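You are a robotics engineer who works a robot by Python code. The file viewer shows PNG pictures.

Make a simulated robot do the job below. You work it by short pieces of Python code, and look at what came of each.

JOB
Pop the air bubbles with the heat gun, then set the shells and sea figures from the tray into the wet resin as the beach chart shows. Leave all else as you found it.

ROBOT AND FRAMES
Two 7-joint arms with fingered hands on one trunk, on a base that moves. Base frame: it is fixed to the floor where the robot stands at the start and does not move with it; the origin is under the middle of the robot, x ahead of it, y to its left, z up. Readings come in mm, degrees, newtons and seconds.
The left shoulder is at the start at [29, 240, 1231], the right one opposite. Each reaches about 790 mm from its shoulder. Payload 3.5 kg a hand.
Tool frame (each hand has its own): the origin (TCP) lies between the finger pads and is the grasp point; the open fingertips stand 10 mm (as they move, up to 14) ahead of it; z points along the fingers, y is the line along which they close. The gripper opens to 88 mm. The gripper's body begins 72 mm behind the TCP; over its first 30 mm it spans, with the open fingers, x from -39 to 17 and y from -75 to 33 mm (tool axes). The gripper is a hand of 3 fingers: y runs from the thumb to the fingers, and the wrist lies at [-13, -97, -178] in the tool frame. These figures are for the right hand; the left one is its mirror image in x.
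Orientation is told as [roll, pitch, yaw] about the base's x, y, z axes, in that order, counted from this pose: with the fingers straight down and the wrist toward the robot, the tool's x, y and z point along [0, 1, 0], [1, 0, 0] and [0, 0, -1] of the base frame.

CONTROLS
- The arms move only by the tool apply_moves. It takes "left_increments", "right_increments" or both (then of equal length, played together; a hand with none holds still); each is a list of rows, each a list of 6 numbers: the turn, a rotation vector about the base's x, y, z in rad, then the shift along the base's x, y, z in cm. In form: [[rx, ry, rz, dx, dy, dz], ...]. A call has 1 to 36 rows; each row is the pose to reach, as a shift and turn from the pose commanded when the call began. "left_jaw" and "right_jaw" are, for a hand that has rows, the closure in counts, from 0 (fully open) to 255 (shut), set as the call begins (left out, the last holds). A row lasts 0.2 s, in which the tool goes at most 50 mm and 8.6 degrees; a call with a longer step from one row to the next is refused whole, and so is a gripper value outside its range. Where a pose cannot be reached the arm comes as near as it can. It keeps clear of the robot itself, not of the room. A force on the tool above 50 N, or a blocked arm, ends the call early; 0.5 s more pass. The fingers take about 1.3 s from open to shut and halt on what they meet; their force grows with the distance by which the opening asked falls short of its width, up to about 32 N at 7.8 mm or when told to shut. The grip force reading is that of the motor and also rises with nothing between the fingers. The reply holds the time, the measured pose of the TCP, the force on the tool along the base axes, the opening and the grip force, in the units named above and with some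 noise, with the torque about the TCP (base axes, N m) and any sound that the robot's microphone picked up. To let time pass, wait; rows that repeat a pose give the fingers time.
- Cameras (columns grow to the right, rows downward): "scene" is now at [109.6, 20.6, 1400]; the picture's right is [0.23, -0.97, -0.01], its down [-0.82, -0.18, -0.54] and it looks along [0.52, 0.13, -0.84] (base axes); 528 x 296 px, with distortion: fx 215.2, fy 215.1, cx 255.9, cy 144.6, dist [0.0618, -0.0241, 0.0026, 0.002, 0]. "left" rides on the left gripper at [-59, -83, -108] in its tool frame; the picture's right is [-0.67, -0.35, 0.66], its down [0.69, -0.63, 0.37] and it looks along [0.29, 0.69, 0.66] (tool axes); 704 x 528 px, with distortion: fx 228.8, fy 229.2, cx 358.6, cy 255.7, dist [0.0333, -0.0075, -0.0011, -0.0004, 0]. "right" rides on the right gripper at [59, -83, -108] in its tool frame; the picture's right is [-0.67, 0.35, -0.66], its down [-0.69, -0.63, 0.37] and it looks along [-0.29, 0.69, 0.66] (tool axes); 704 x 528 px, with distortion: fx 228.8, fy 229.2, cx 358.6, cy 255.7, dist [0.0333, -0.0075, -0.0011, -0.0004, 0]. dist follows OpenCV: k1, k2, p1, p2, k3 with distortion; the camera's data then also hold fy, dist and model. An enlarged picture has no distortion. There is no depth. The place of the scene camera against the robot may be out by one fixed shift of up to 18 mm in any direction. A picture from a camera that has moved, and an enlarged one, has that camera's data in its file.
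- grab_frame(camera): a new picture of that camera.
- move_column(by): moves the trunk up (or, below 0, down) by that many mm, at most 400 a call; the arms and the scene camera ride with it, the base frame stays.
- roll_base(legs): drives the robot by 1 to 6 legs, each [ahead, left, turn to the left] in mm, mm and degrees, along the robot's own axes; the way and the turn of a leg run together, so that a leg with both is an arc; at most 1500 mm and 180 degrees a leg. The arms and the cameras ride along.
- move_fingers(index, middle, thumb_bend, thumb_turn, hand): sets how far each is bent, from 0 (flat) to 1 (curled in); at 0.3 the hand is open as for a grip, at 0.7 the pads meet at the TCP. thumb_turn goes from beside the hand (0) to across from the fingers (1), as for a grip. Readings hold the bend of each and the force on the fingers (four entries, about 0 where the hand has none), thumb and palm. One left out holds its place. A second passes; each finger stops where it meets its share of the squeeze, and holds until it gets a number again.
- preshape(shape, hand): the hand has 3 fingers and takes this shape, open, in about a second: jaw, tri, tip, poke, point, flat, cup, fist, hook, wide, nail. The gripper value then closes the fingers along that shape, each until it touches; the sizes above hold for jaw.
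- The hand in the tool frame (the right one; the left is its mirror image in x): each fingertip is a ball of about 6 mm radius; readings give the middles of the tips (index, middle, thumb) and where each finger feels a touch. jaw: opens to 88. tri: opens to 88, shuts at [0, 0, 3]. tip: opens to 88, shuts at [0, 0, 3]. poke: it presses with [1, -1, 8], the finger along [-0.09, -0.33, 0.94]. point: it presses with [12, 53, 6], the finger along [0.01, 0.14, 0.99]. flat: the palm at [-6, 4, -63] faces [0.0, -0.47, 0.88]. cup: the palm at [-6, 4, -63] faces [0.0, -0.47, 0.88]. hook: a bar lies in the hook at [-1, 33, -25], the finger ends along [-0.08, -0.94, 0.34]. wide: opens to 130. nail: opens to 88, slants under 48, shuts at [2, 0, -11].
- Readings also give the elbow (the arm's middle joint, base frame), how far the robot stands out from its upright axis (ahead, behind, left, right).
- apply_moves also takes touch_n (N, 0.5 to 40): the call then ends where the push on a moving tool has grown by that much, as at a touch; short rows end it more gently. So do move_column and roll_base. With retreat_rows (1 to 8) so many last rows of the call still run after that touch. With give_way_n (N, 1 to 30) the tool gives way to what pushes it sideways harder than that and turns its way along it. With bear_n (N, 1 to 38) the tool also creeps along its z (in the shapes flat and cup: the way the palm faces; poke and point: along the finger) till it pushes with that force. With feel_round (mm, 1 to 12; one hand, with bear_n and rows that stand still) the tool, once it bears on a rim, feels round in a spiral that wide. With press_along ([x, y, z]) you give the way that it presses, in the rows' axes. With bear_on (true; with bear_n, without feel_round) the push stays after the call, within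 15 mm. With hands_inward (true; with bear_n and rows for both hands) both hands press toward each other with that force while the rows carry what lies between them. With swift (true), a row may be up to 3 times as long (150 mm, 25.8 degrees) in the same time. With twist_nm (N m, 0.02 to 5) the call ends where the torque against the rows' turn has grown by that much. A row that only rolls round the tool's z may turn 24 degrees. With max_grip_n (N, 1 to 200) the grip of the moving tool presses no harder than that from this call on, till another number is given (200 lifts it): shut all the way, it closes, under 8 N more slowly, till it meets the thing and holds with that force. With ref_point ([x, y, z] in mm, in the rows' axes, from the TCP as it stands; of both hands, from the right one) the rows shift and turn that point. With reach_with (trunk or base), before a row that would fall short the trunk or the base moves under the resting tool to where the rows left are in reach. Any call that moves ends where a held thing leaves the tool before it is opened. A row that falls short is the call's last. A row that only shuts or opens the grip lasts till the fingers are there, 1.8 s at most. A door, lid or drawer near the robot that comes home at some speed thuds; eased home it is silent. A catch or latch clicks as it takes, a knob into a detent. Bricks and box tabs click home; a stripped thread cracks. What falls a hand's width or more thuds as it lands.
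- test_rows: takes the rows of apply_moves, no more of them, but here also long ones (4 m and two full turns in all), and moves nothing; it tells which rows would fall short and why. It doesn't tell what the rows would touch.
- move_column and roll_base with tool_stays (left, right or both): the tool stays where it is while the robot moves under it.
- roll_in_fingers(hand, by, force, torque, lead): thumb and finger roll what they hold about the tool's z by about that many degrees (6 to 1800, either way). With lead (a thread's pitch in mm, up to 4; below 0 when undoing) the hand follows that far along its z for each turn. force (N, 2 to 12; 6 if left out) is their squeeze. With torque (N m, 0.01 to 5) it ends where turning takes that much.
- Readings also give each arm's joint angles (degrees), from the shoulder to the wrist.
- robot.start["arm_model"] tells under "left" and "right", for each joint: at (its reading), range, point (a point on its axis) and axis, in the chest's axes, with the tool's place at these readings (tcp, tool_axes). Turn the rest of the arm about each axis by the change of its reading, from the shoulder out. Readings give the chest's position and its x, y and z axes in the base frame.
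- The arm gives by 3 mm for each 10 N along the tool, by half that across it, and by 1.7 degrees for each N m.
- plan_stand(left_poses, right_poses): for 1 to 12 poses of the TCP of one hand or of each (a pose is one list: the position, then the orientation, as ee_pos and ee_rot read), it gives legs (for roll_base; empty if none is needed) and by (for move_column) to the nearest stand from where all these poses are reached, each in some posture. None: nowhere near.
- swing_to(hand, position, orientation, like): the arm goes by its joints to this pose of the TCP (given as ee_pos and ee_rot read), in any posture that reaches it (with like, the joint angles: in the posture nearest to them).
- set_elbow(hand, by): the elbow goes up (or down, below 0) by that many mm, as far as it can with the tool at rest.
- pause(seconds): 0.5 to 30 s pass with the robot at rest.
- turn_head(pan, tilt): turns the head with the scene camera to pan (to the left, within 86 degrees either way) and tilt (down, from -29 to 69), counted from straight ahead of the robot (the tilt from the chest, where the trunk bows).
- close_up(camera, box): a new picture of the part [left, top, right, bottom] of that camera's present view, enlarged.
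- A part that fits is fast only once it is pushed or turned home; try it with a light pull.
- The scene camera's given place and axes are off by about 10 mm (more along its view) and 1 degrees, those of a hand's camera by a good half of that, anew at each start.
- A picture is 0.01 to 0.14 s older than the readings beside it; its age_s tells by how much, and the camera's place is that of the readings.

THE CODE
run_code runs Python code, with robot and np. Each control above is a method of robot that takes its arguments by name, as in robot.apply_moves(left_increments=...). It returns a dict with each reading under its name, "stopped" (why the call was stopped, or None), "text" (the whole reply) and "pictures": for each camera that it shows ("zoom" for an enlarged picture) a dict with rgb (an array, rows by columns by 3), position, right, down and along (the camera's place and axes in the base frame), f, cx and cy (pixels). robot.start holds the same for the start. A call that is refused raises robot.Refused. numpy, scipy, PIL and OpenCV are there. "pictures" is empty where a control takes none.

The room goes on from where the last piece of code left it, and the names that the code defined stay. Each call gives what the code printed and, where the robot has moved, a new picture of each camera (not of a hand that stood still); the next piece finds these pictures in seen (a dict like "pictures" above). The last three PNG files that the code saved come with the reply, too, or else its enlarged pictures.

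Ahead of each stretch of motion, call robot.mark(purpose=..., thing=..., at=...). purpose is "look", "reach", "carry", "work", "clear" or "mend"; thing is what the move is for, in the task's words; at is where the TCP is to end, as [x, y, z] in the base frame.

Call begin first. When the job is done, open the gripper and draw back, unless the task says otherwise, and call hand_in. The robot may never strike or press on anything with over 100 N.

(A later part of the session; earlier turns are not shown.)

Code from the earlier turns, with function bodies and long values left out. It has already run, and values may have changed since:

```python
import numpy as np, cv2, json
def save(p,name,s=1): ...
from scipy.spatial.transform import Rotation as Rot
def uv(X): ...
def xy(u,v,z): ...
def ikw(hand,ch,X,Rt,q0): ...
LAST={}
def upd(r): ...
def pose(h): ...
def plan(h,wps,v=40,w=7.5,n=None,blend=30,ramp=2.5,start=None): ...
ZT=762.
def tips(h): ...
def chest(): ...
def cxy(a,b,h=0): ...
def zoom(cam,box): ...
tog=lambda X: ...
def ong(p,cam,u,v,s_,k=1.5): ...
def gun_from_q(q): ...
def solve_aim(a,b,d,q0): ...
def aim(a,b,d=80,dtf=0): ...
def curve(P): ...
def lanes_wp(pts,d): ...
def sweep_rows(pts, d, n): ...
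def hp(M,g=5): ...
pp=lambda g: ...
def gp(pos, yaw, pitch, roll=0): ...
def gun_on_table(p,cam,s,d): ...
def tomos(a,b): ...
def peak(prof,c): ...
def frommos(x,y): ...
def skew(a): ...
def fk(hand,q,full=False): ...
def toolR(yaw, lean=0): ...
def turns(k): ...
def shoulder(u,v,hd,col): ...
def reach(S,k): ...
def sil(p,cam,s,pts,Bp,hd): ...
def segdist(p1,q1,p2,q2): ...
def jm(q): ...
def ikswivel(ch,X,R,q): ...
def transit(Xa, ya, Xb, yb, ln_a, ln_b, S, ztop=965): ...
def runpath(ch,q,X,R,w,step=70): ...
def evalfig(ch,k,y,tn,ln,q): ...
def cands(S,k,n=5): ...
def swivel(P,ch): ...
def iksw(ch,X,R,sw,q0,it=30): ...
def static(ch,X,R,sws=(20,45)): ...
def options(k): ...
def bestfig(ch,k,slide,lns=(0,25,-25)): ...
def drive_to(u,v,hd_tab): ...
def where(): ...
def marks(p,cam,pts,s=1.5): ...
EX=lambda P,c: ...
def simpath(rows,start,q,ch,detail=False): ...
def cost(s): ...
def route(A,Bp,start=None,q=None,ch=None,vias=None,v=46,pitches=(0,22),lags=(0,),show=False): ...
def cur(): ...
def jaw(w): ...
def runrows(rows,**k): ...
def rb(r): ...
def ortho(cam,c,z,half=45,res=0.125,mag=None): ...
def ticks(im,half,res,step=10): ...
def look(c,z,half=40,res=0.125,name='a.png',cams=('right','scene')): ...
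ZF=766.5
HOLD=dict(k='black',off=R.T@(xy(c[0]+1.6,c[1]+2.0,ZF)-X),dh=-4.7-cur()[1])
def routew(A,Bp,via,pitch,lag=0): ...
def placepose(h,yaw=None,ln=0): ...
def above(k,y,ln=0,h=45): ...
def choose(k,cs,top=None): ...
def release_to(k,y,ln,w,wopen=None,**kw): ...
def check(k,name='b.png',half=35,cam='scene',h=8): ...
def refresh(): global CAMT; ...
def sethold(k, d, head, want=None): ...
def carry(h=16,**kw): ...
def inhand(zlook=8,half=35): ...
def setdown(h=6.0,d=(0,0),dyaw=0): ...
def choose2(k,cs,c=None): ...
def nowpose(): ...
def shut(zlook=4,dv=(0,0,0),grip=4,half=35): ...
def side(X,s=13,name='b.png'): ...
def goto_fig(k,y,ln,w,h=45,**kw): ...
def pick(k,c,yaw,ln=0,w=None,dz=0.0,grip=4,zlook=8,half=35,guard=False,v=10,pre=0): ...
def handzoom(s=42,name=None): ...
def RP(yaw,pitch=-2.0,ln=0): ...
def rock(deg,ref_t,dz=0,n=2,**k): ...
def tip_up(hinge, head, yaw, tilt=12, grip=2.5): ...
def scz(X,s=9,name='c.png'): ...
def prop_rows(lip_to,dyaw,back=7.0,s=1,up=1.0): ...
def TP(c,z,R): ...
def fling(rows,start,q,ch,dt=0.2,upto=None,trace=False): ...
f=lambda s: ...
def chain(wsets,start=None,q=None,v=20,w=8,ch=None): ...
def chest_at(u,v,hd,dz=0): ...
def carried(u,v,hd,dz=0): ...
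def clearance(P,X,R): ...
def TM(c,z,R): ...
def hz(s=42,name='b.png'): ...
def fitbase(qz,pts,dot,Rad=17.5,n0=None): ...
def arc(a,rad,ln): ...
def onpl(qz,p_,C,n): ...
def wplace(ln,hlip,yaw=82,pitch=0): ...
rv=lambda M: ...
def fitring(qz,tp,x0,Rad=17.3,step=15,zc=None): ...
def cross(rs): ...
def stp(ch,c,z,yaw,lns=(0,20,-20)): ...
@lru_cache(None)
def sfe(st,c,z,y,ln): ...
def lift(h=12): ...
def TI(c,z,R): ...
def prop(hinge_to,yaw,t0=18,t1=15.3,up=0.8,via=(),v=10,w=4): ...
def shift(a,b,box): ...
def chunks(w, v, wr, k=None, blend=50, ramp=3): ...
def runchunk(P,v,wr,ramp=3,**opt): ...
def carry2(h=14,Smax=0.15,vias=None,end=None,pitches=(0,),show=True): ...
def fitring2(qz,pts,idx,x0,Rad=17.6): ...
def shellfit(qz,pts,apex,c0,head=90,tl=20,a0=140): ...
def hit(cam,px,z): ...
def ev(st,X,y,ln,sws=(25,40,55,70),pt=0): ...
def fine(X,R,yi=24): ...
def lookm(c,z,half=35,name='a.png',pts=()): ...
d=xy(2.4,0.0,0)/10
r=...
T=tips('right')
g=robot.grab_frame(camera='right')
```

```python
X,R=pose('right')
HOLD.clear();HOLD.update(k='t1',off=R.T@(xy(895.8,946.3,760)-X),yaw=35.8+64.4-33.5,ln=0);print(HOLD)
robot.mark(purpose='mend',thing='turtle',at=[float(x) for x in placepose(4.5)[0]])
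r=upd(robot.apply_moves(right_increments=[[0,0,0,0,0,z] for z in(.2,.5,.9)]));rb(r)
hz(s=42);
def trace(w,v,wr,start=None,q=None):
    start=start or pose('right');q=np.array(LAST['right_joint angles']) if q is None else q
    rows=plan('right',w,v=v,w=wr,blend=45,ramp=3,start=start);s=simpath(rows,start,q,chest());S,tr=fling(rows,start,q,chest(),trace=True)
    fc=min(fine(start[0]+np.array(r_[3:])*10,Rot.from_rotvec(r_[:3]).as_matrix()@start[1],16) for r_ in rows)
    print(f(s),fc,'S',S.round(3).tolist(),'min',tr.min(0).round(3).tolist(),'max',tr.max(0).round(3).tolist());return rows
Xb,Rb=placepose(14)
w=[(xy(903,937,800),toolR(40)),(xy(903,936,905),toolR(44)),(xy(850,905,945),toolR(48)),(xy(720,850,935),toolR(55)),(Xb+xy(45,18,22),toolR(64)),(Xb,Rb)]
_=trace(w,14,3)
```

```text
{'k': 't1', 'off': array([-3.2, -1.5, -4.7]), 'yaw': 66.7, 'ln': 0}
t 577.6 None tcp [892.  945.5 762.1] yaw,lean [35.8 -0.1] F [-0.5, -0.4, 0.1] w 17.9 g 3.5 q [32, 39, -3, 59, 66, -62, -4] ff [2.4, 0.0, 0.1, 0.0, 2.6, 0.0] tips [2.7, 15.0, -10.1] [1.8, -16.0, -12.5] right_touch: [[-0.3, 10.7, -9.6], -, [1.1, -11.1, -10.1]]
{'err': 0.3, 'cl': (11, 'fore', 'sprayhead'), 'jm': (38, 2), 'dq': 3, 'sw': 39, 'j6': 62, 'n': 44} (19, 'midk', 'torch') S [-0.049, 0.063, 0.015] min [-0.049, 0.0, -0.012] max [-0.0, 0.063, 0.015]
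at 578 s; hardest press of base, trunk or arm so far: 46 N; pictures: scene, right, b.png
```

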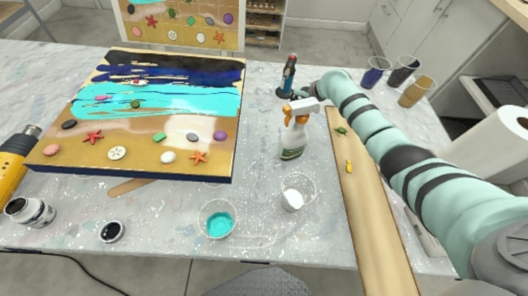

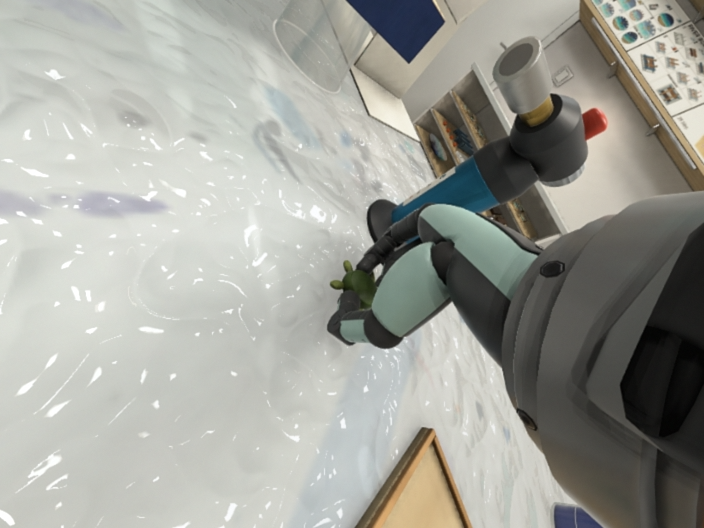

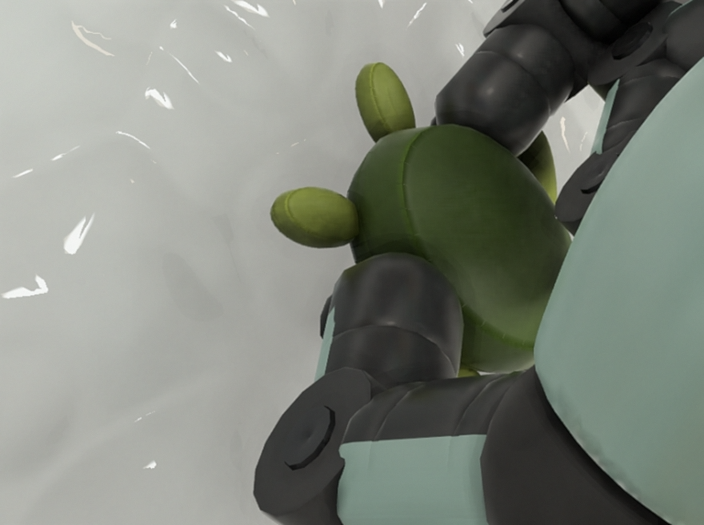

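```python
def tr2(w,v,wr):
    rows=trace(w,v,wr);X,R=pose('right');q=np.array(LAST['right_joint angles']);out=[]
    for r_ in rows:
        x=X+np.array(r_[3:])*10;Rr=Rot.from_rotvec(r_[:3]).as_matrix()@R;q,e,P=ikw('right',chest(),x,Rr,q);out.append(round(clearance(P,x,Rr)[0]))
    print(out)
for ys in((40,40,36,36,60),(42,42,28,20,55),(44,50,52,55,64)):
  for zt in(945,965):
    w=[(xy(906,938,800),toolR(ys[0])),(xy(908,938,915),toolR(ys[1])),(xy(855,915,zt+10),toolR(ys[2])),(xy(700,850,zt),toolR(ys[3])),(Xb+xy(40,16,30),toolR(ys[4])),(Xb,Rb)]
    print(ys,zt);tr2(w,13,3.5)
```

```text
(40, 40, 36, 36, 60) 945
{'err': 0.3, 'cl': (15, 'cam', 'spray'), 'jm': (39, 2), 'dq': 3, 'sw': 41, 'j6': 62, 'n': 49} (19, 'midk', 'torch') S [-0.03, 0.06, 0.02] min [-0.03, 0.0, -0.009] max [-0.0, 0.06, 0.02]
[15, 17, 22, 28, 29, 28, 28, 30, 31, 32, 33, 33, 35, 36, 38, 39, 39, 41, 44, 48, 53, 59, 63, 62, 58, 54, 50, 47, 44, 42, 39, 36, 33, 31, 28, 25, 23, 20, 19, 18, 18, 18, 19, 20, 21, 23, 25, 27, 28]
(40, 40, 36, 36, 60) 965
{'err': 0.3, 'cl': (15, 'cam', 'spray'), 'jm': (40, 2), 'dq': 3, 'sw': 42, 'j6': 62, 'n': 51} (19, 'midk', 'torch') S [-0.03, 0.063, 0.015] min [-0.03, 0.0, -0.011] max [-0.0, 0.063, 0.015]
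[15, 17, 22, 28, 29, 28, 28, 30, 31, 32, 33, 34, 35, 39, 42, 46, 50, 54, 58, 62, 66, 70, 75, 80, 79, 74, 70, 66, 62, 59, 55, 52, 49, 46, 42, 39, 35, 32, 28, 25, 23, 21, 20, 20, 19, 20, 21, 23, 25, 27, 27]
(42, 42, 28, 20, 55) 945
{'err': 0.3, 'cl': (15, 'cam', 'spray'), 'jm': (40, 2), 'dq': 6, 'sw': 44, 'j6': 62, 'n': 49} (19, 'midk', 'torch') S [-0.014, 0.05, 0.036] min [-0.015, 0.0, -0.007] max [-0.0, 0.05, 0.036]
[15, 18, 24, 30, 29, 28, 28, 30, 31, 32, 33, 33, 35, 36, 38, 39, 40, 41, 44, 47, 51, 57, 63, 58, 54, 50, 47, 45, 42, 40, 37, 35, 32, 30, 28, 26, 24, 23, 22, 21, 21, 21, 21, 21, 22, 23, 25, 26, 27]
(42, 42, 28, 20, 55) 965
{'err': 0.3, 'cl': (15, 'cam', 'spray'), 'jm': (41, 2), 'dq': 5, 'sw': 45, 'j6': 62, 'n': 51} (19, 'midk', 'torch') S [-0.013, 0.053, 0.03] min [-0.015, 0.0, -0.009] max [-0.0, 0.053, 0.03]
[15, 18, 24, 30, 29, 28, 28, 30, 31, 32, 33, 33, 35, 39, 42, 46, 50, 54, 58, 61, 65, 69, 72, 78, 75, 70, 66, 62, 59, 56, 53, 51, 48, 45, 42, 39, 36, 33, 30, 28, 26, 24, 23, 22, 22, 22, 22, 23, 24, 26, 26]
(44, 50, 52, 55, 64) 945
{'err': 0.3, 'cl': (15, 'cam', 'spray'), 'jm': (39, 2), 'dq': 3, 'sw': 40, 'j6': 62, 'n': 49} (18, 'midk', 'torch') S [-0.049, 0.056, 0.019] min [-0.049, 0.0, -0.007] max [-0.0, 0.056, 0.019]
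[15, 19, 25, 33, 29, 27, 28, 29, 31, 32, 33, 33, 33, 34, 36, 37, 39, 42, 46, 51, 57, 61, 60, 59, 58, 58, 55, 51, 47, 43, 40, 37, 34, 31, 28, 25, 23, 20, 18, 17, 16, 16, 17, 18, 20, 23, 25, 27, 29]
(44, 50, 52, 55, 64) 965
{'err': 0.3, 'cl': (15, 'cam', 'spray'), 'jm': (39, 2), 'dq': 3, 'sw': 41, 'j6': 62, 'n': 51} (18, 'midk', 'torch') S [-0.05, 0.058, 0.016] min [-0.05, 0.0, -0.008] max [-0.0, 0.058, 0.016]
[15, 19, 25, 33, 29, 27, 28, 29, 31, 32, 33, 33, 34, 37, 40, 44, 48, 53, 58, 63, 68, 73, 78, 79, 78, 77, 75, 71, 66, 62, 58, 54, 50, 47, 43, 39, 36, 32, 28, 25, 22, 20, 19, 18, 18, 19, 20, 23, 25, 27, 28]
at 578 s; hardest press of base, trunk or arm so far: 46 N; pictures: none, as the robot has not moved
```

```python
def grab_hold():
    X,R=pose('right');return zoom('right',[305,255,405,335])['rgb']
h0=grab_hold()
rows=trace([(xy(906,938,800),toolR(40)),(xy(907,938,905),toolR(40)),(xy(885,928,940),toolR(37))],14,3.5)
r=runrows(rows);rb(r)
h1=grab_hold();save(np.hstack([h0,h1]),'b.png')
```

```text
{'err': 0.3, 'cl': (15, 'cam', 'spray'), 'jm': (47, 4), 'dq': 4, 'sw': 48, 'j6': 62, 'n': 16} (19, 'midk', 'torch') S [-0.014, 0.026, -0.009] min [-0.014, 0.0, -0.009] max [-0.0, 0.026, 0.0]
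t 581.0 None tcp [884.7 927.4 941.4] yaw,lean [37.1 -0.4] F [-0.2, -0.1, 0.4] w 18.5 g 2.7 q [35, 53, -2, 84, 82, -89, 24] ff [3.0, 0.1, 0.1, 0.0, 3.1, 0.1] tips [2.1, 14.5, -11.1] [1.8, -16.0, -12.5] right_touch: [[0.1, 9.2, -8.9], -, [0.8, -11.1, -10.4]]
at 581 s; hardest press of base, trunk or arm so far: 46 N; pictures: scene, right, b.png
```

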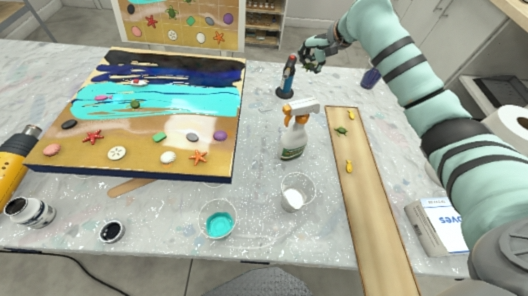

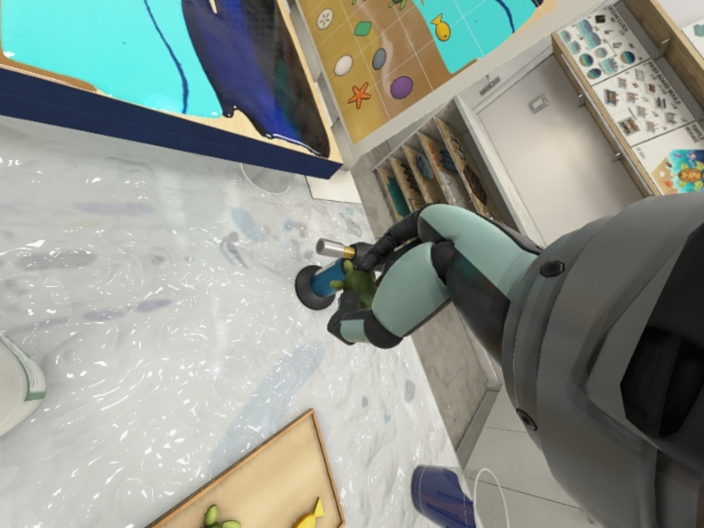

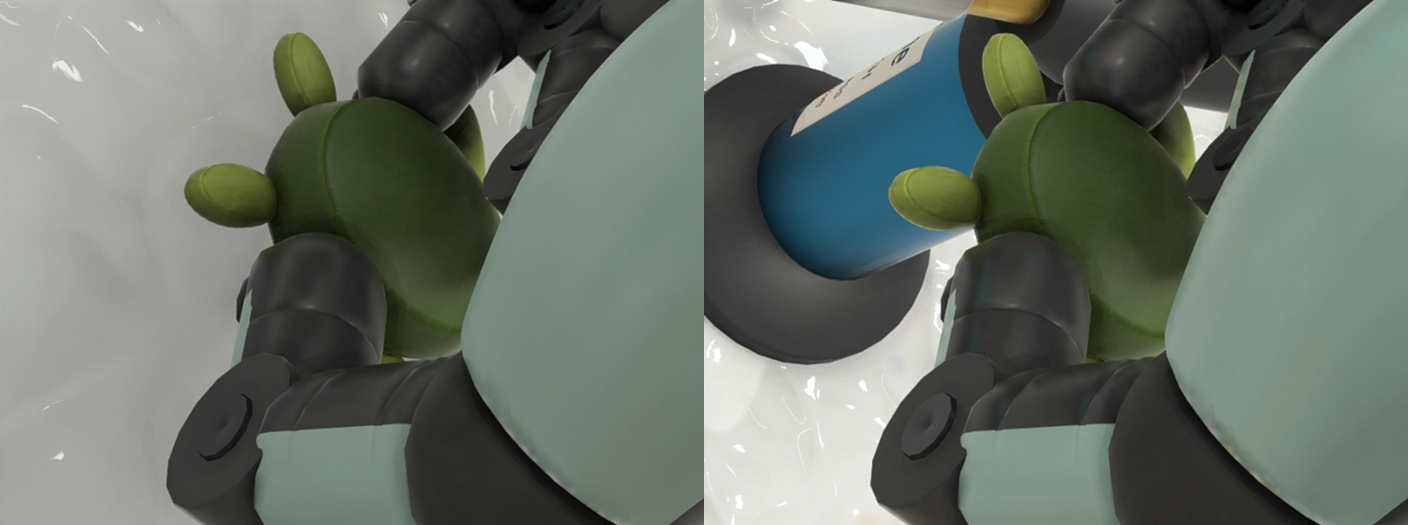

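```python
def gmask(im):
    a=im.astype(float);return np.clip(((a[...,1]-a[...,2])/(a.sum(2)+30)-0.09)*20,0,1)*(a[...,1]>a[...,0]*0.98)
def shift(a,b,boxes):
    A,B=gmask(a),gmask(b);o=[]
    for x0,y0,x1,y1 in boxes:
        c=[]
        for M in(A,B):
            m=M[y0:y1,x0:x1];yy,xx=np.mgrid[y0:y1,x0:x1];c.append([(m*xx).sum()/m.sum(),(m*yy).sum()/m.sum(),m.sum()])
        o.append(np.round(np.array(c[1])-c[0],1).tolist())
    return o
print(shift(h0,h1,[(175,155,262,235),(268,25,345,95),(175,25,520,365)]))
ov=np.stack([gmask(h0),gmask(h1),gmask(h1)],2)*255
g0,g1=[cv2.cvtColor(h,cv2.COLOR_RGB2GRAY) for h in(h0,h1)]
save(np.hstack([ov.astype(np.uint8),np.stack([g0,g1,g1],2)]),'b.png',1.2)
```

```text
[[0.2, 2.8, 21.0], [5.4, -0.4, 154.9], [0.3, -0.5, 766.1]]
at 581 s; hardest press of base, trunk or arm so far: 46 N; pictures: b.png
```

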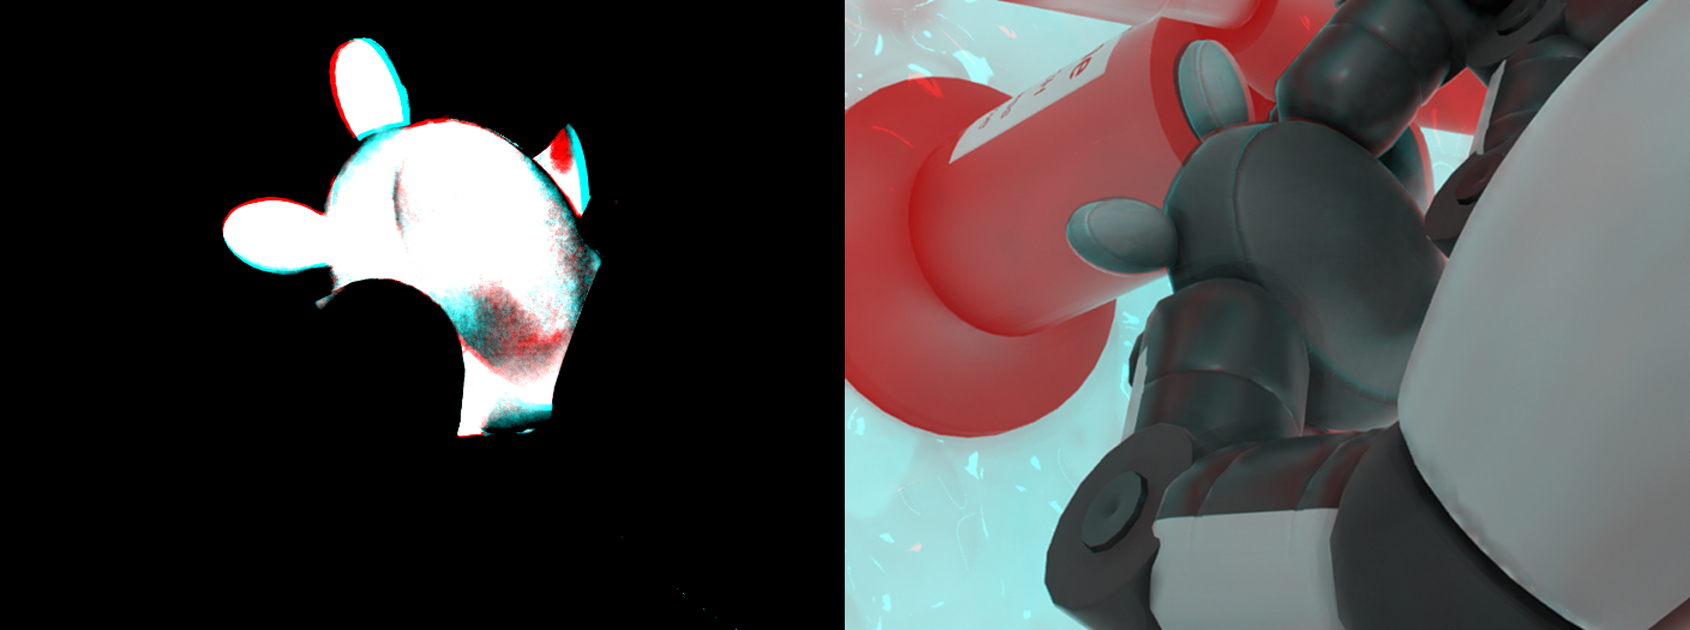

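```python
w=[(xy(840,908,948),toolR(34)),(xy(700,850,940),toolR(30)),(Xb+xy(42,17,26),toolR(56)),(Xb,Rb)]
rows=trace(w,14,3.5);assert len(rows)<=36
r=runrows(rows);rb(r)
h2=grab_hold();save(np.hstack([h1,h2]),'c.png')
inhand(zlook=3)
```

```text
{'err': 0.3, 'cl': (18, 'fore', 'sprayhead'), 'jm': (40, 2), 'dq': 4, 'sw': 43, 'j6': 79, 'n': 33} (50, 'idx2', 'nozzle') S [-0.013, 0.032, 0.039] min [-0.014, 0.0, 0.0] max [-0.0, 0.032, 0.039]
t 588.1 None tcp [511.  769.2 879.1] yaw,lean [66.6  0.3] F [-0.4, 0.0, -0.7] w 18.5 g 2.8 q [58, 17, -34, 72, 63, -79, 26] ff [2.7, 0.1, 0.0, 0.0, 2.6, 0.0] tips [2.1, 14.5, -11.1] [1.8, -16.0, -12.5] right_touch: [[-1.1, 10.0, -8.1], -, [0.1, -11.3, -10.9]]
predicted [513.7 771.5 883.8] target [512.2 770.6 870. ]
at 588 s; hardest press of base, trunk or arm so far: 46 N; pictures: scene, right, c.png, a.png, b.png
```

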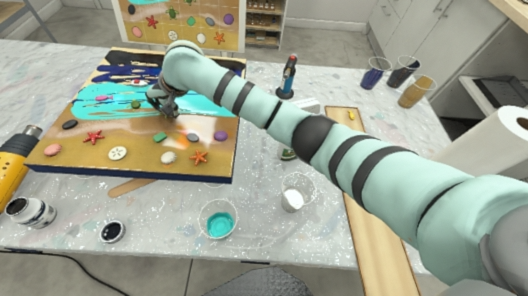

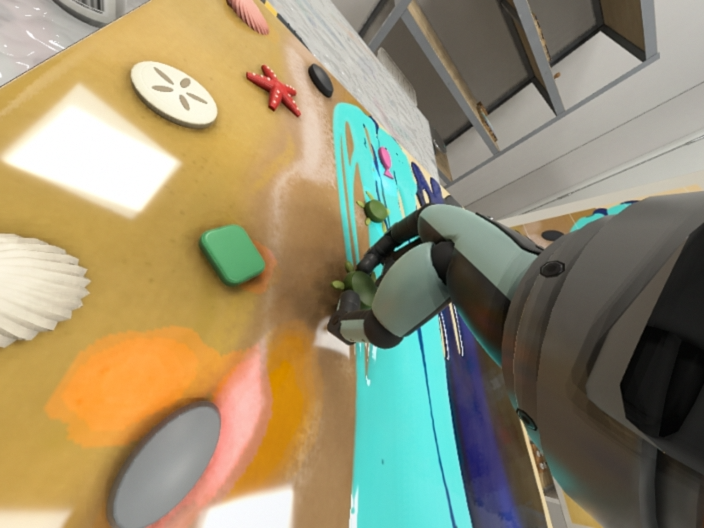

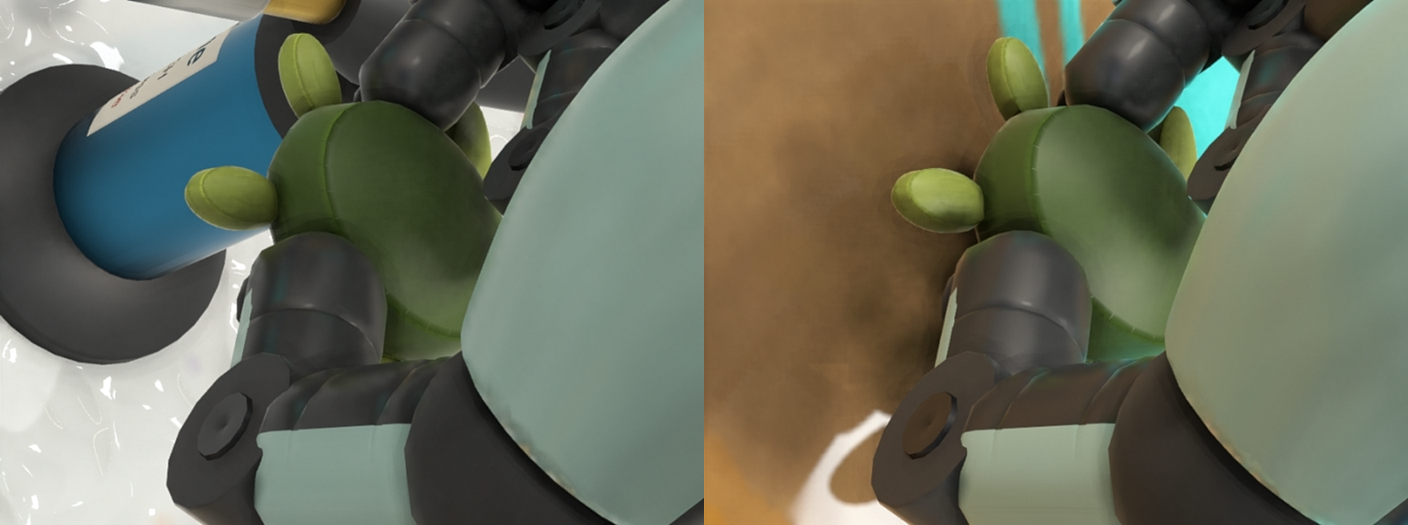

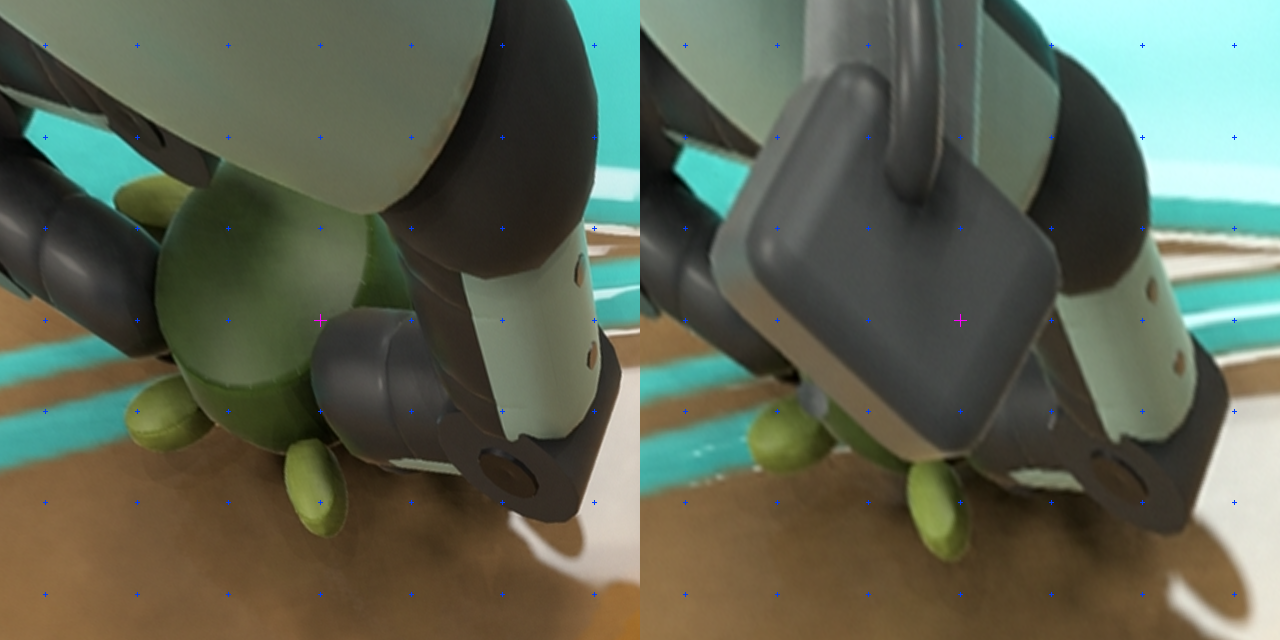

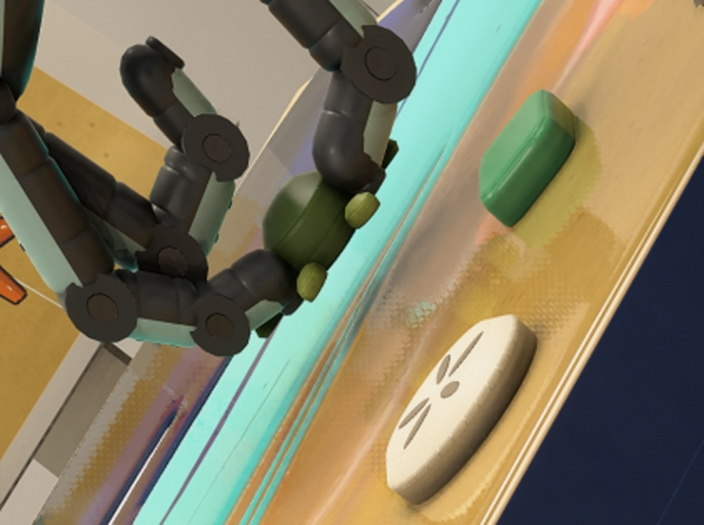

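```python
o=[check('glass',name=None,half=35,cam='right',h=6),check('dollar',name=None,half=35,cam='right',h=5),check('t1',name=None,half=35,cam='right',h=17)]
save(np.vstack(o),'b.png',0.8)
```

```text
at 588 s; hardest press of base, trunk or arm so far: 46 N; pictures: b.png
```

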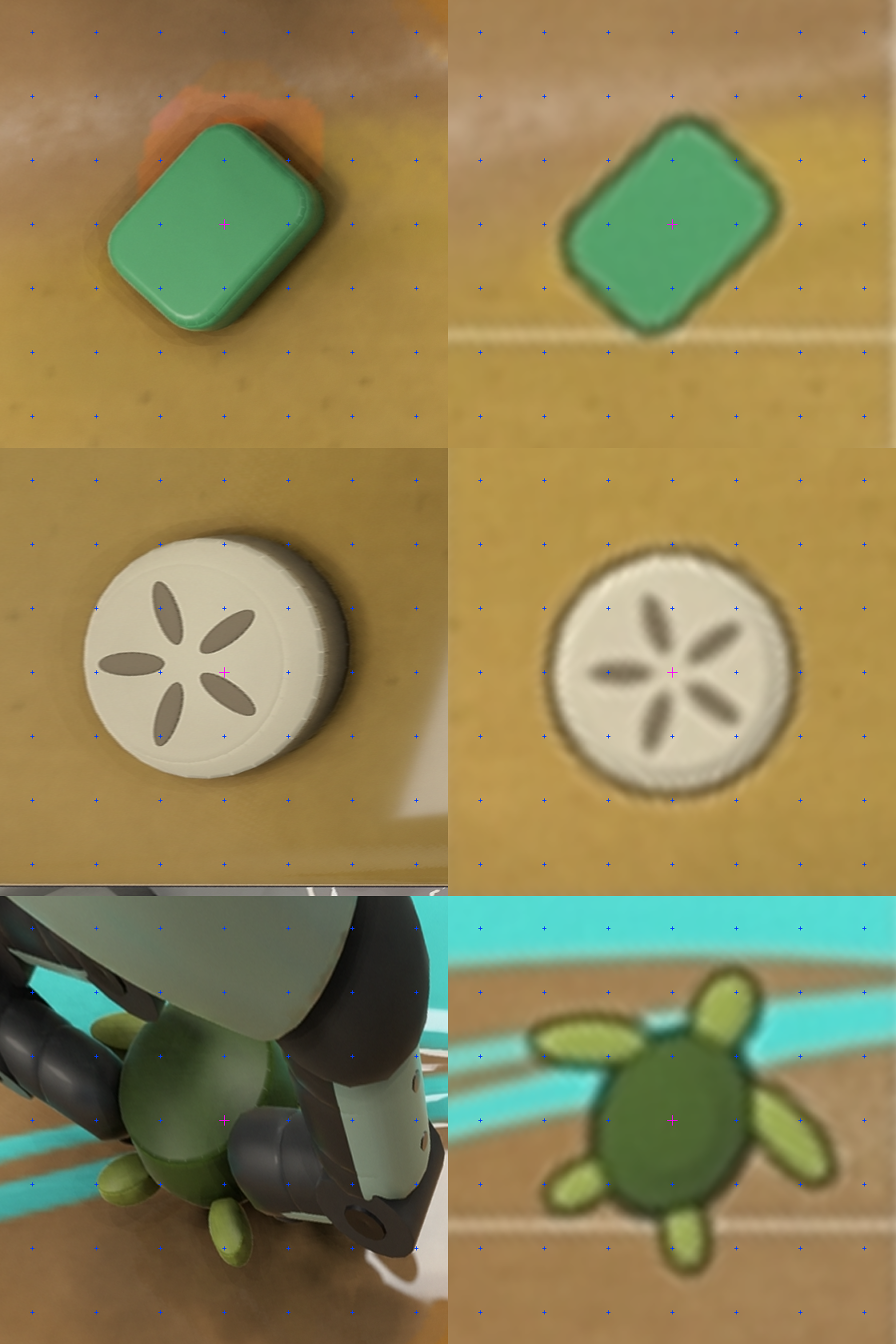

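```python
setdown(4.0,d=(1.5,0.6))
r=upd(robot.apply_moves(right_increments=[[0.]*6],right_jaw=jaw(31)));rb(r)
side(pose('right')[0]+[0,0,12],s=22)
st=(770,230,27.4)
for y,c in((-9,(1038.4,852.3)),(-50,(1052,835)),(-85,(1062,820)),(95,(1062,820)),(91,(1062,800)),(100,(1062,780)),(-89,(1083,926))):
    print(y,c,ev(st,xy(c[0],c[1],ZF-5),y,0))
print(ev(st,cxy(199,113.6,0),90,0),ev(st,cxy(379,198,0),0,0))
```

```text
t 588.9 None tcp [508.1 766.9 868.7] yaw,lean [66.6 -0.2] F [0.1, 0.8, -0.6] w 18.5 g 3.2 q [57, 16, -34, 70, 62, -78, 24] ff [2.2, 0.0, 0.1, 0.0, 2.1, 0.0] tips [2.1, 14.5, -11.1] [3.2, -15.7, -12.3] right_touch: [[0.2, 10.2, -8.1], -, [2.0, -12.2, -9.6]]
bottom at [510.8 769.3   3.4]
t 590.2 None tcp [508.  766.7 869. ] yaw,lean [66.6 -0.2] F [0.5, -0.3, 0.5] w 31.0 g 0.0 q [57, 16, -34, 70, 62, -78, 24] ff [0.0, 0.1, 0.0, 0.0, 0.0, 0.0] tips [0.5, 20.6, -11.0] [0.8, -21.8, -12.2]
-9 (1038.4, 852.3) (30, 70, 30, 'cam', 'spray', 52, 4)
-50 (1052, 835) (33, 25, 33, 'cam', 'spray', 47, 2)
-85 (1062, 820) (36, 40, 37, 'fore', 'sprayh', 18, 7)
95 (1062, 820) (56, 40, 56, 'cam', 'towel', 41, 4)
91 (1062, 800) (56, 25, 57, 'fore', 'towel', 39, 6)
100 (1062, 780) (48, 25, 48, 'cam', 'towel', 30, 6)
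-89 (1083, 926) (49, 70, 64, 'wris', 'top', 25, 4)
(72, 70, 73, 'fore', 'sprayh', 38, 2) (29, 70, 30, 'fore', 'sprayh', 51, 7)
at 590 s; hardest press of base, trunk or arm so far: 46 N; pictures: scene, right, b.png
```

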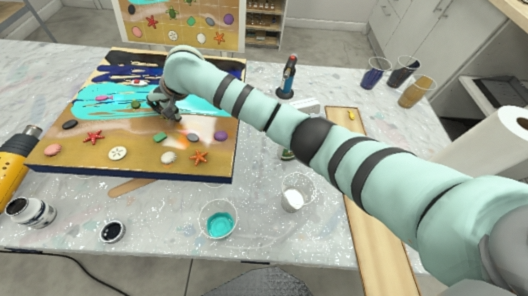

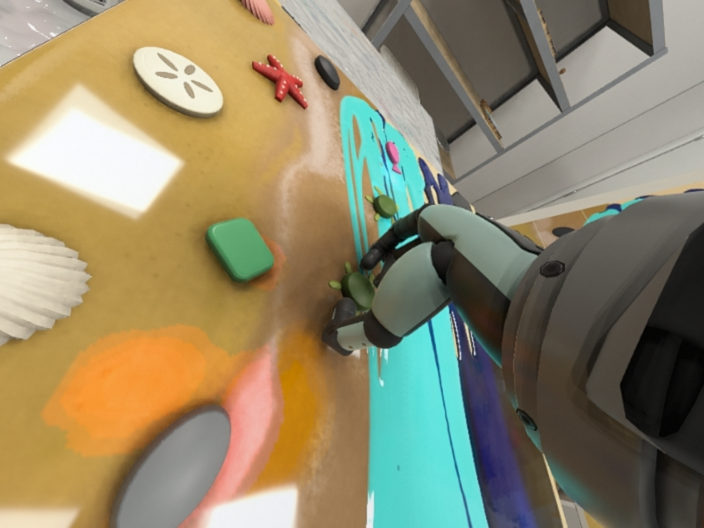

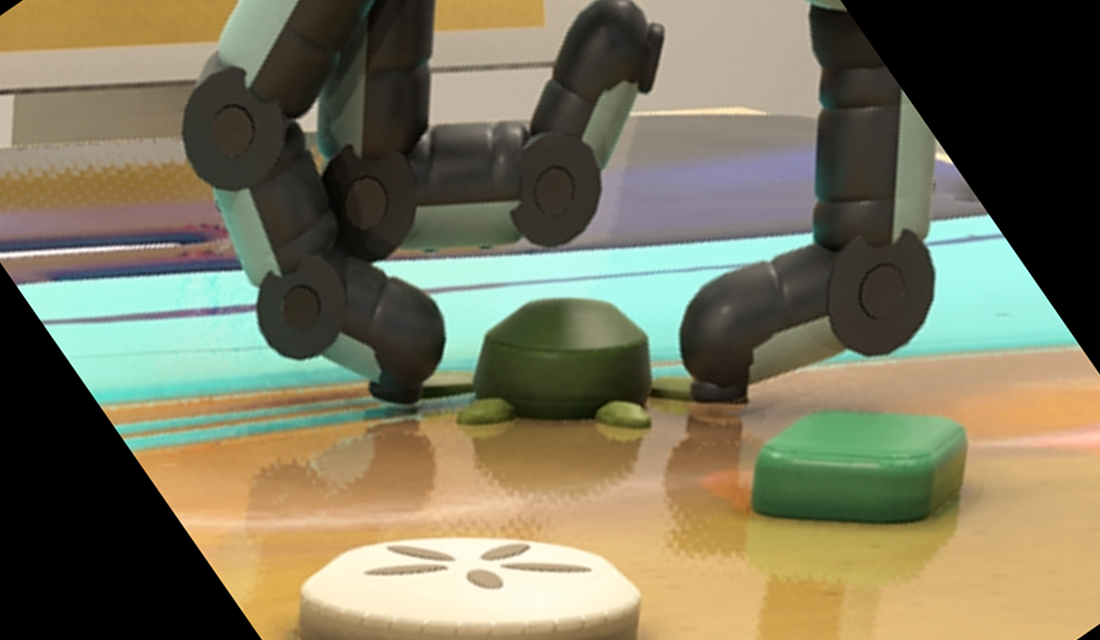

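```python
b=route(cur(),(xy(1038.4,852.3,ZF+17),-9,0),pitches=(0,12),lags=(-.6,0,.6));print(round(b[0]),f(b[2]),b[3:])
assert b[2]['cl'][0]>12 and b[2]['err']<2
robot.mark(purpose='reach',thing='turtle',at=[float(x) for x in xy(1038.4,852.3,ZF-5)])
r=runrows(b[1],right_jaw=jaw(35));rb(r)
T=tips('right');print([uv(t) for t in T])
lookm((1036,853),ZF+1,pts=[(T[i],(255,0,0)) for i in(0,2)]+[(np.r_[T[i][:2],ZF+1],(255,255,0)) for i in(0,2)]);check('t1',half=35,h=5);
```

```text
29 {'err': 0.1, 'cl': (29, 'fore', 'sprayhead'), 'jm': (26, 4), 'dq': 13, 'sw': 41, 'j6': 80, 'n': 20} ((850, 820, 1035, 940), 0, -0.6)
t 594.7 None tcp [1041.4  853.8  783.6] yaw,lean [-9.1  0.2] F [-0.6, 0.2, 1.0] w 34.5 g 0.1 q [4, 37, 14, 95, 42, -81, 55] ff [0.0, 0.0, 0.1, 0.0, 0.0, 0.0] tips [1.2, 23.0, -10.4] [0.8, -23.8, -12.1]
[array([1043.8,  876.7,  794. ]), array([1049.1,  849.6,  824.3]), array([1036.8,  830.4,  795.7])]
at 595 s; hardest press of base, trunk or arm so far: 46 N; pictures: scene, right, a.png, b.png
```

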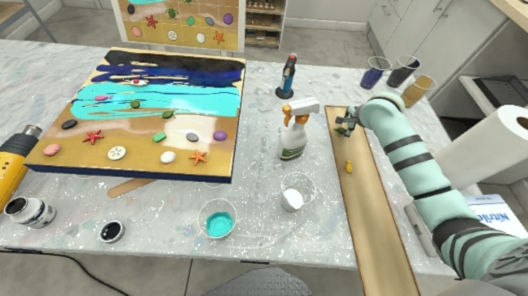

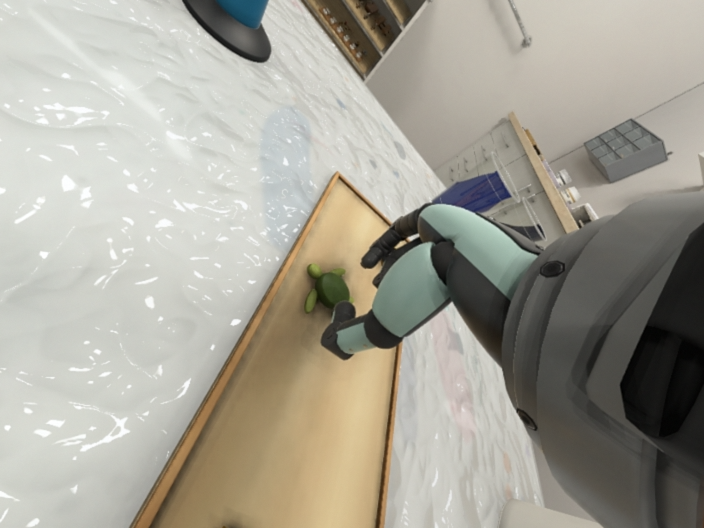

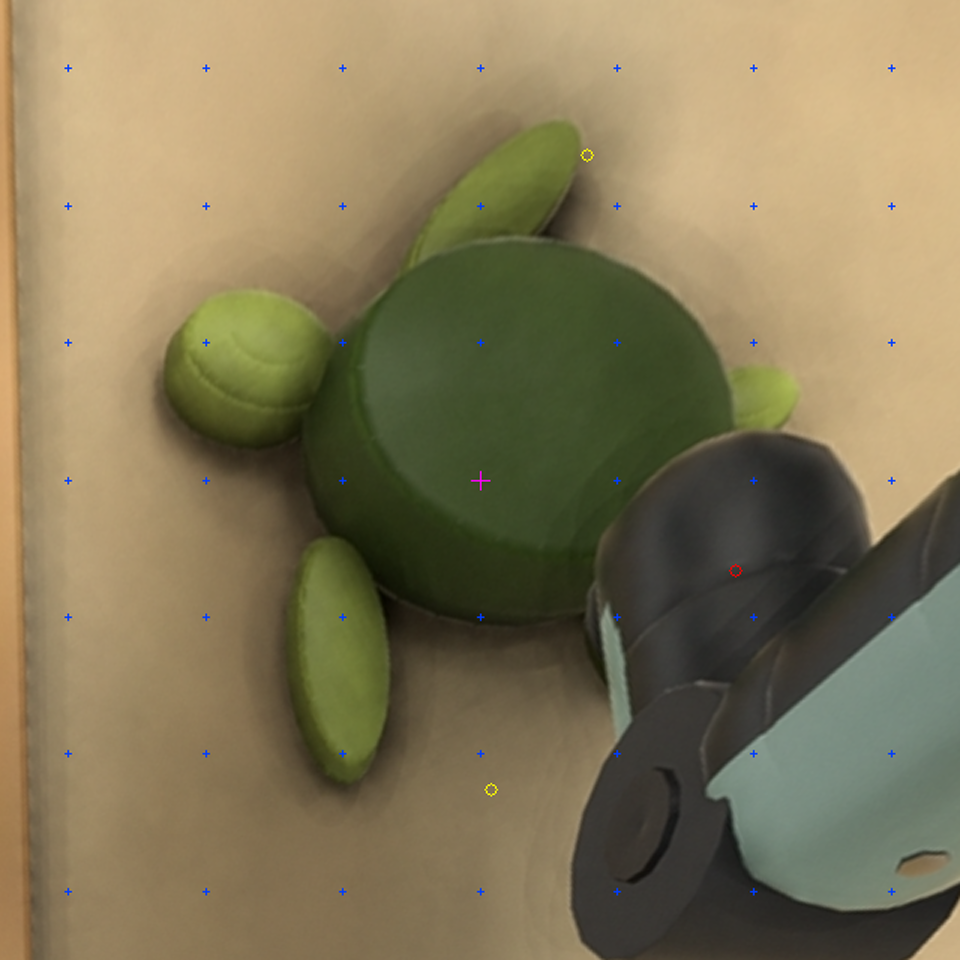

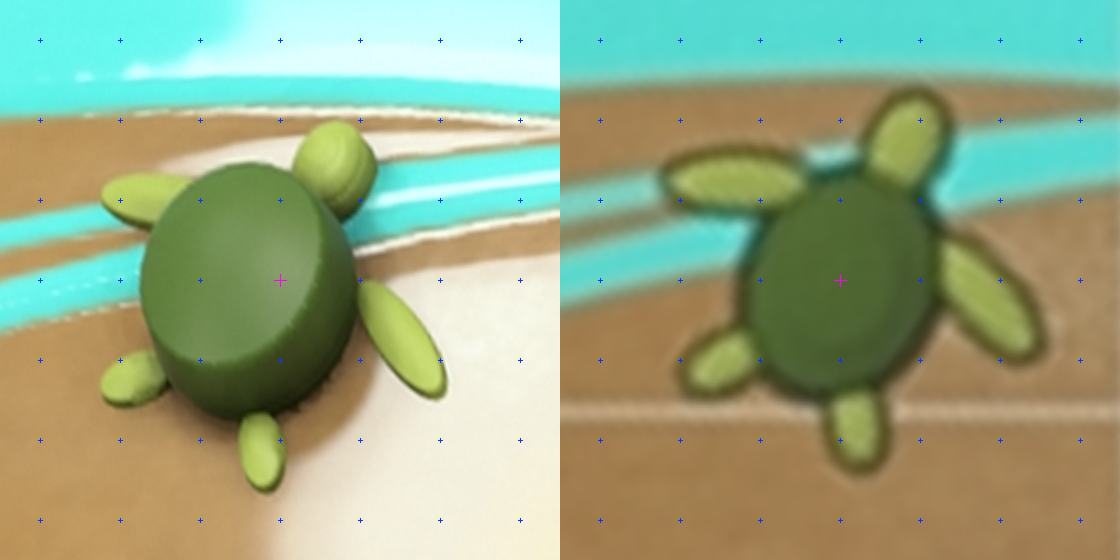

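```python
def ndown(c,yaw,zf=765.0,ln=0,pre=2.0):
    X,R=pose('right');Rt=toolR(yaw,ln);Xk=xy(c[0],c[1],zf+7.2)-Rt@np.array([1.0,-.6,-11.3])
    up=min(13,(X[2]-Xk[2])*.6)
    rows=plan('right',[(Xk+[0,0,up],Rt),(Xk+[0,0,pre],Rt)],v=7,w=5,blend=5,ramp=1.5)
    r=upd(robot.apply_moves(right_increments=rows+[rows[-1]]*2,bear_n=2.5));rb(r)
    T=tips('right');print([uv(t) for t in T],'mid',uv((T[0]+T[2])/2));return r
def nshut(grip=3.5):
    r=upd(robot.apply_moves(right_increments=[[0.]*6]*2,right_jaw=255,max_grip_n=grip,bear_n=2.5));rb(r)
    for i in range(2):
        if min(r['right_finger forces'][0],r['right_finger forces'][4])>1.2 and r['right_grasp_force']>2.4: break
        r=upd(robot.pause(seconds=0.5));rb(r)
    return r
def nlook(zf=765.0,h=2.5):
    T=tips('right');m=uv((T[0]+T[2])/2);print('mid',m);lookm(m[:2],zf+h,pts=[(T[i],(255,0,0)) for i in(0,2)]);return m
r=ndown((1042.2,853.2),-16)
m=nlook()
```

```text
t 596.4 None tcp [1042.7  854.5  761.4] yaw,lean [-15.6   0. ] F [-0.6, -0.4, 3.8] w 34.9 g 0.0 q [5, 34, 13, 92, 34, -80, 60] ff [2.7, 0.0, 0.0, 0.0, 0.8, 0.0] tips [1.2, 23.0, -10.4] [0.8, -23.8, -12.1] right_touch: [[3.9, 20.2, -4.7], -, [-1.6, -21.6, -5.0]]
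[array([1047.7,  876.9,  772. ]), array([1049.9,  849.2,  802.1]), array([1035.5,  831.7,  773.3])] mid [1041.6  854.3  772.6]
mid [1041.6  854.3  772.6]
at 596 s; hardest press of base, trunk or arm so far: 46 N; pictures: scene, right, a.png
```

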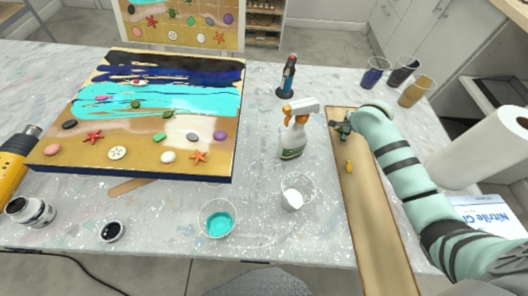

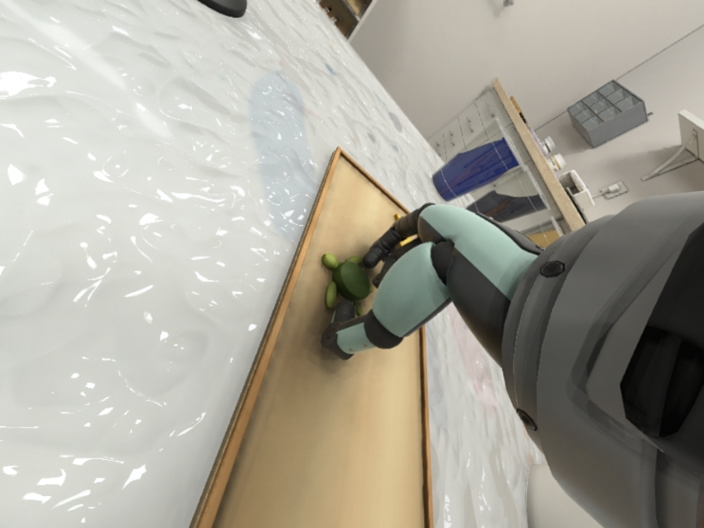

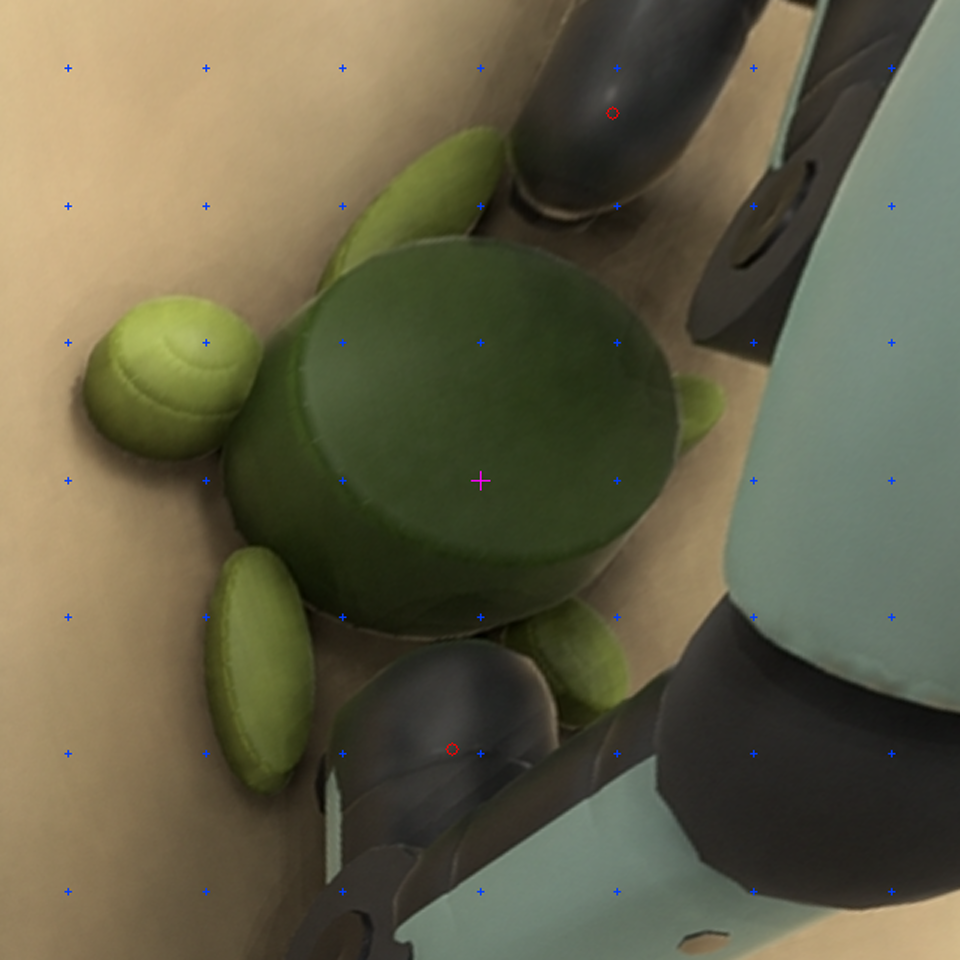

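```python
r=nshut()
X,R=pose('right');Xe=xy(1062,832,0);Xe[2]=X[2]
robot.mark(purpose='carry',thing='turtle',at=[float(x) for x in Xe])
rows=plan('right',[(X+[0,0,6]+xy(2,0,0),toolR(-18)),(Xe+[0,0,6],toolR(-83)),(Xe+[0,0,1.0],toolR(-85))],v=6,w=7,blend=4,ramp=2)
print(f(simpath(rows,(X,R),np.array(LAST['right_joint angles']),chest())),fling(rows,(X,R),LAST['right_joint angles'],chest()).round(3))
assert min(r['right_finger forces'][0],r['right_finger forces'][4])>1.2
r=runrows(rows);rb(r)
m=nlook(zf=766)
```

```text
t 597.3 None tcp [1042.9  854.3  761.9] yaw,lean [-15.6   0. ] F [1.3, 0.0, 4.0] w 20.5 g 3.0 q [5, 34, 13, 92, 34, -80, 60] ff [4.9, 0.0, 0.0, 0.0, 1.2, 0.0] tips [2.1, 14.2, -10.1] [-0.4, -17.6, -10.9] right_touch: [[4.8, 10.8, -5.4], -, [2.4, -12.9, -10.1]]
t 597.8 None tcp [1043.   854.2  761.3] yaw,lean [-15.6   0. ] F [1.1, 1.1, 3.0] w 19.0 g 3.5 q [5, 34, 13, 92, 34, -80, 60] ff [5.1, 0.0, 0.0, 0.0, 3.6, 0.1] tips [2.2, 14.2, -10.7] [0.6, -16.5, -11.8] right_touch: [[2.6, 10.3, -7.5], -, [1.9, -12.7, -11.0]]
{'err': 0.3, 'cl': (25, 'cam', 'spray'), 'jm': (36, 2), 'dq': 6, 'sw': 1, 'j6': 80, 'n': 13} [ 0.   0.1 -0. ]
t 601.4 None tcp [1061.9  831.8  761.6] yaw,lean [-85.1   0.1] F [-0.9, 0.5, 1.7] w 17.8 g 3.0 q [26, 12, 34, 80, 4, -119, 118] ff [3.3, 0.0, 0.1, 0.0, 3.8, 0.0] tips [2.2, 14.2, -10.7] [0.4, -16.4, -10.9] right_touch: [[3.2, 9.8, -9.9], -, [1.9, -12.3, -10.2]]
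mid [1060.7  833.   772.4]
at 601 s; hardest press of base, trunk or arm so far: 46 N; pictures: scene, right, a.png
```

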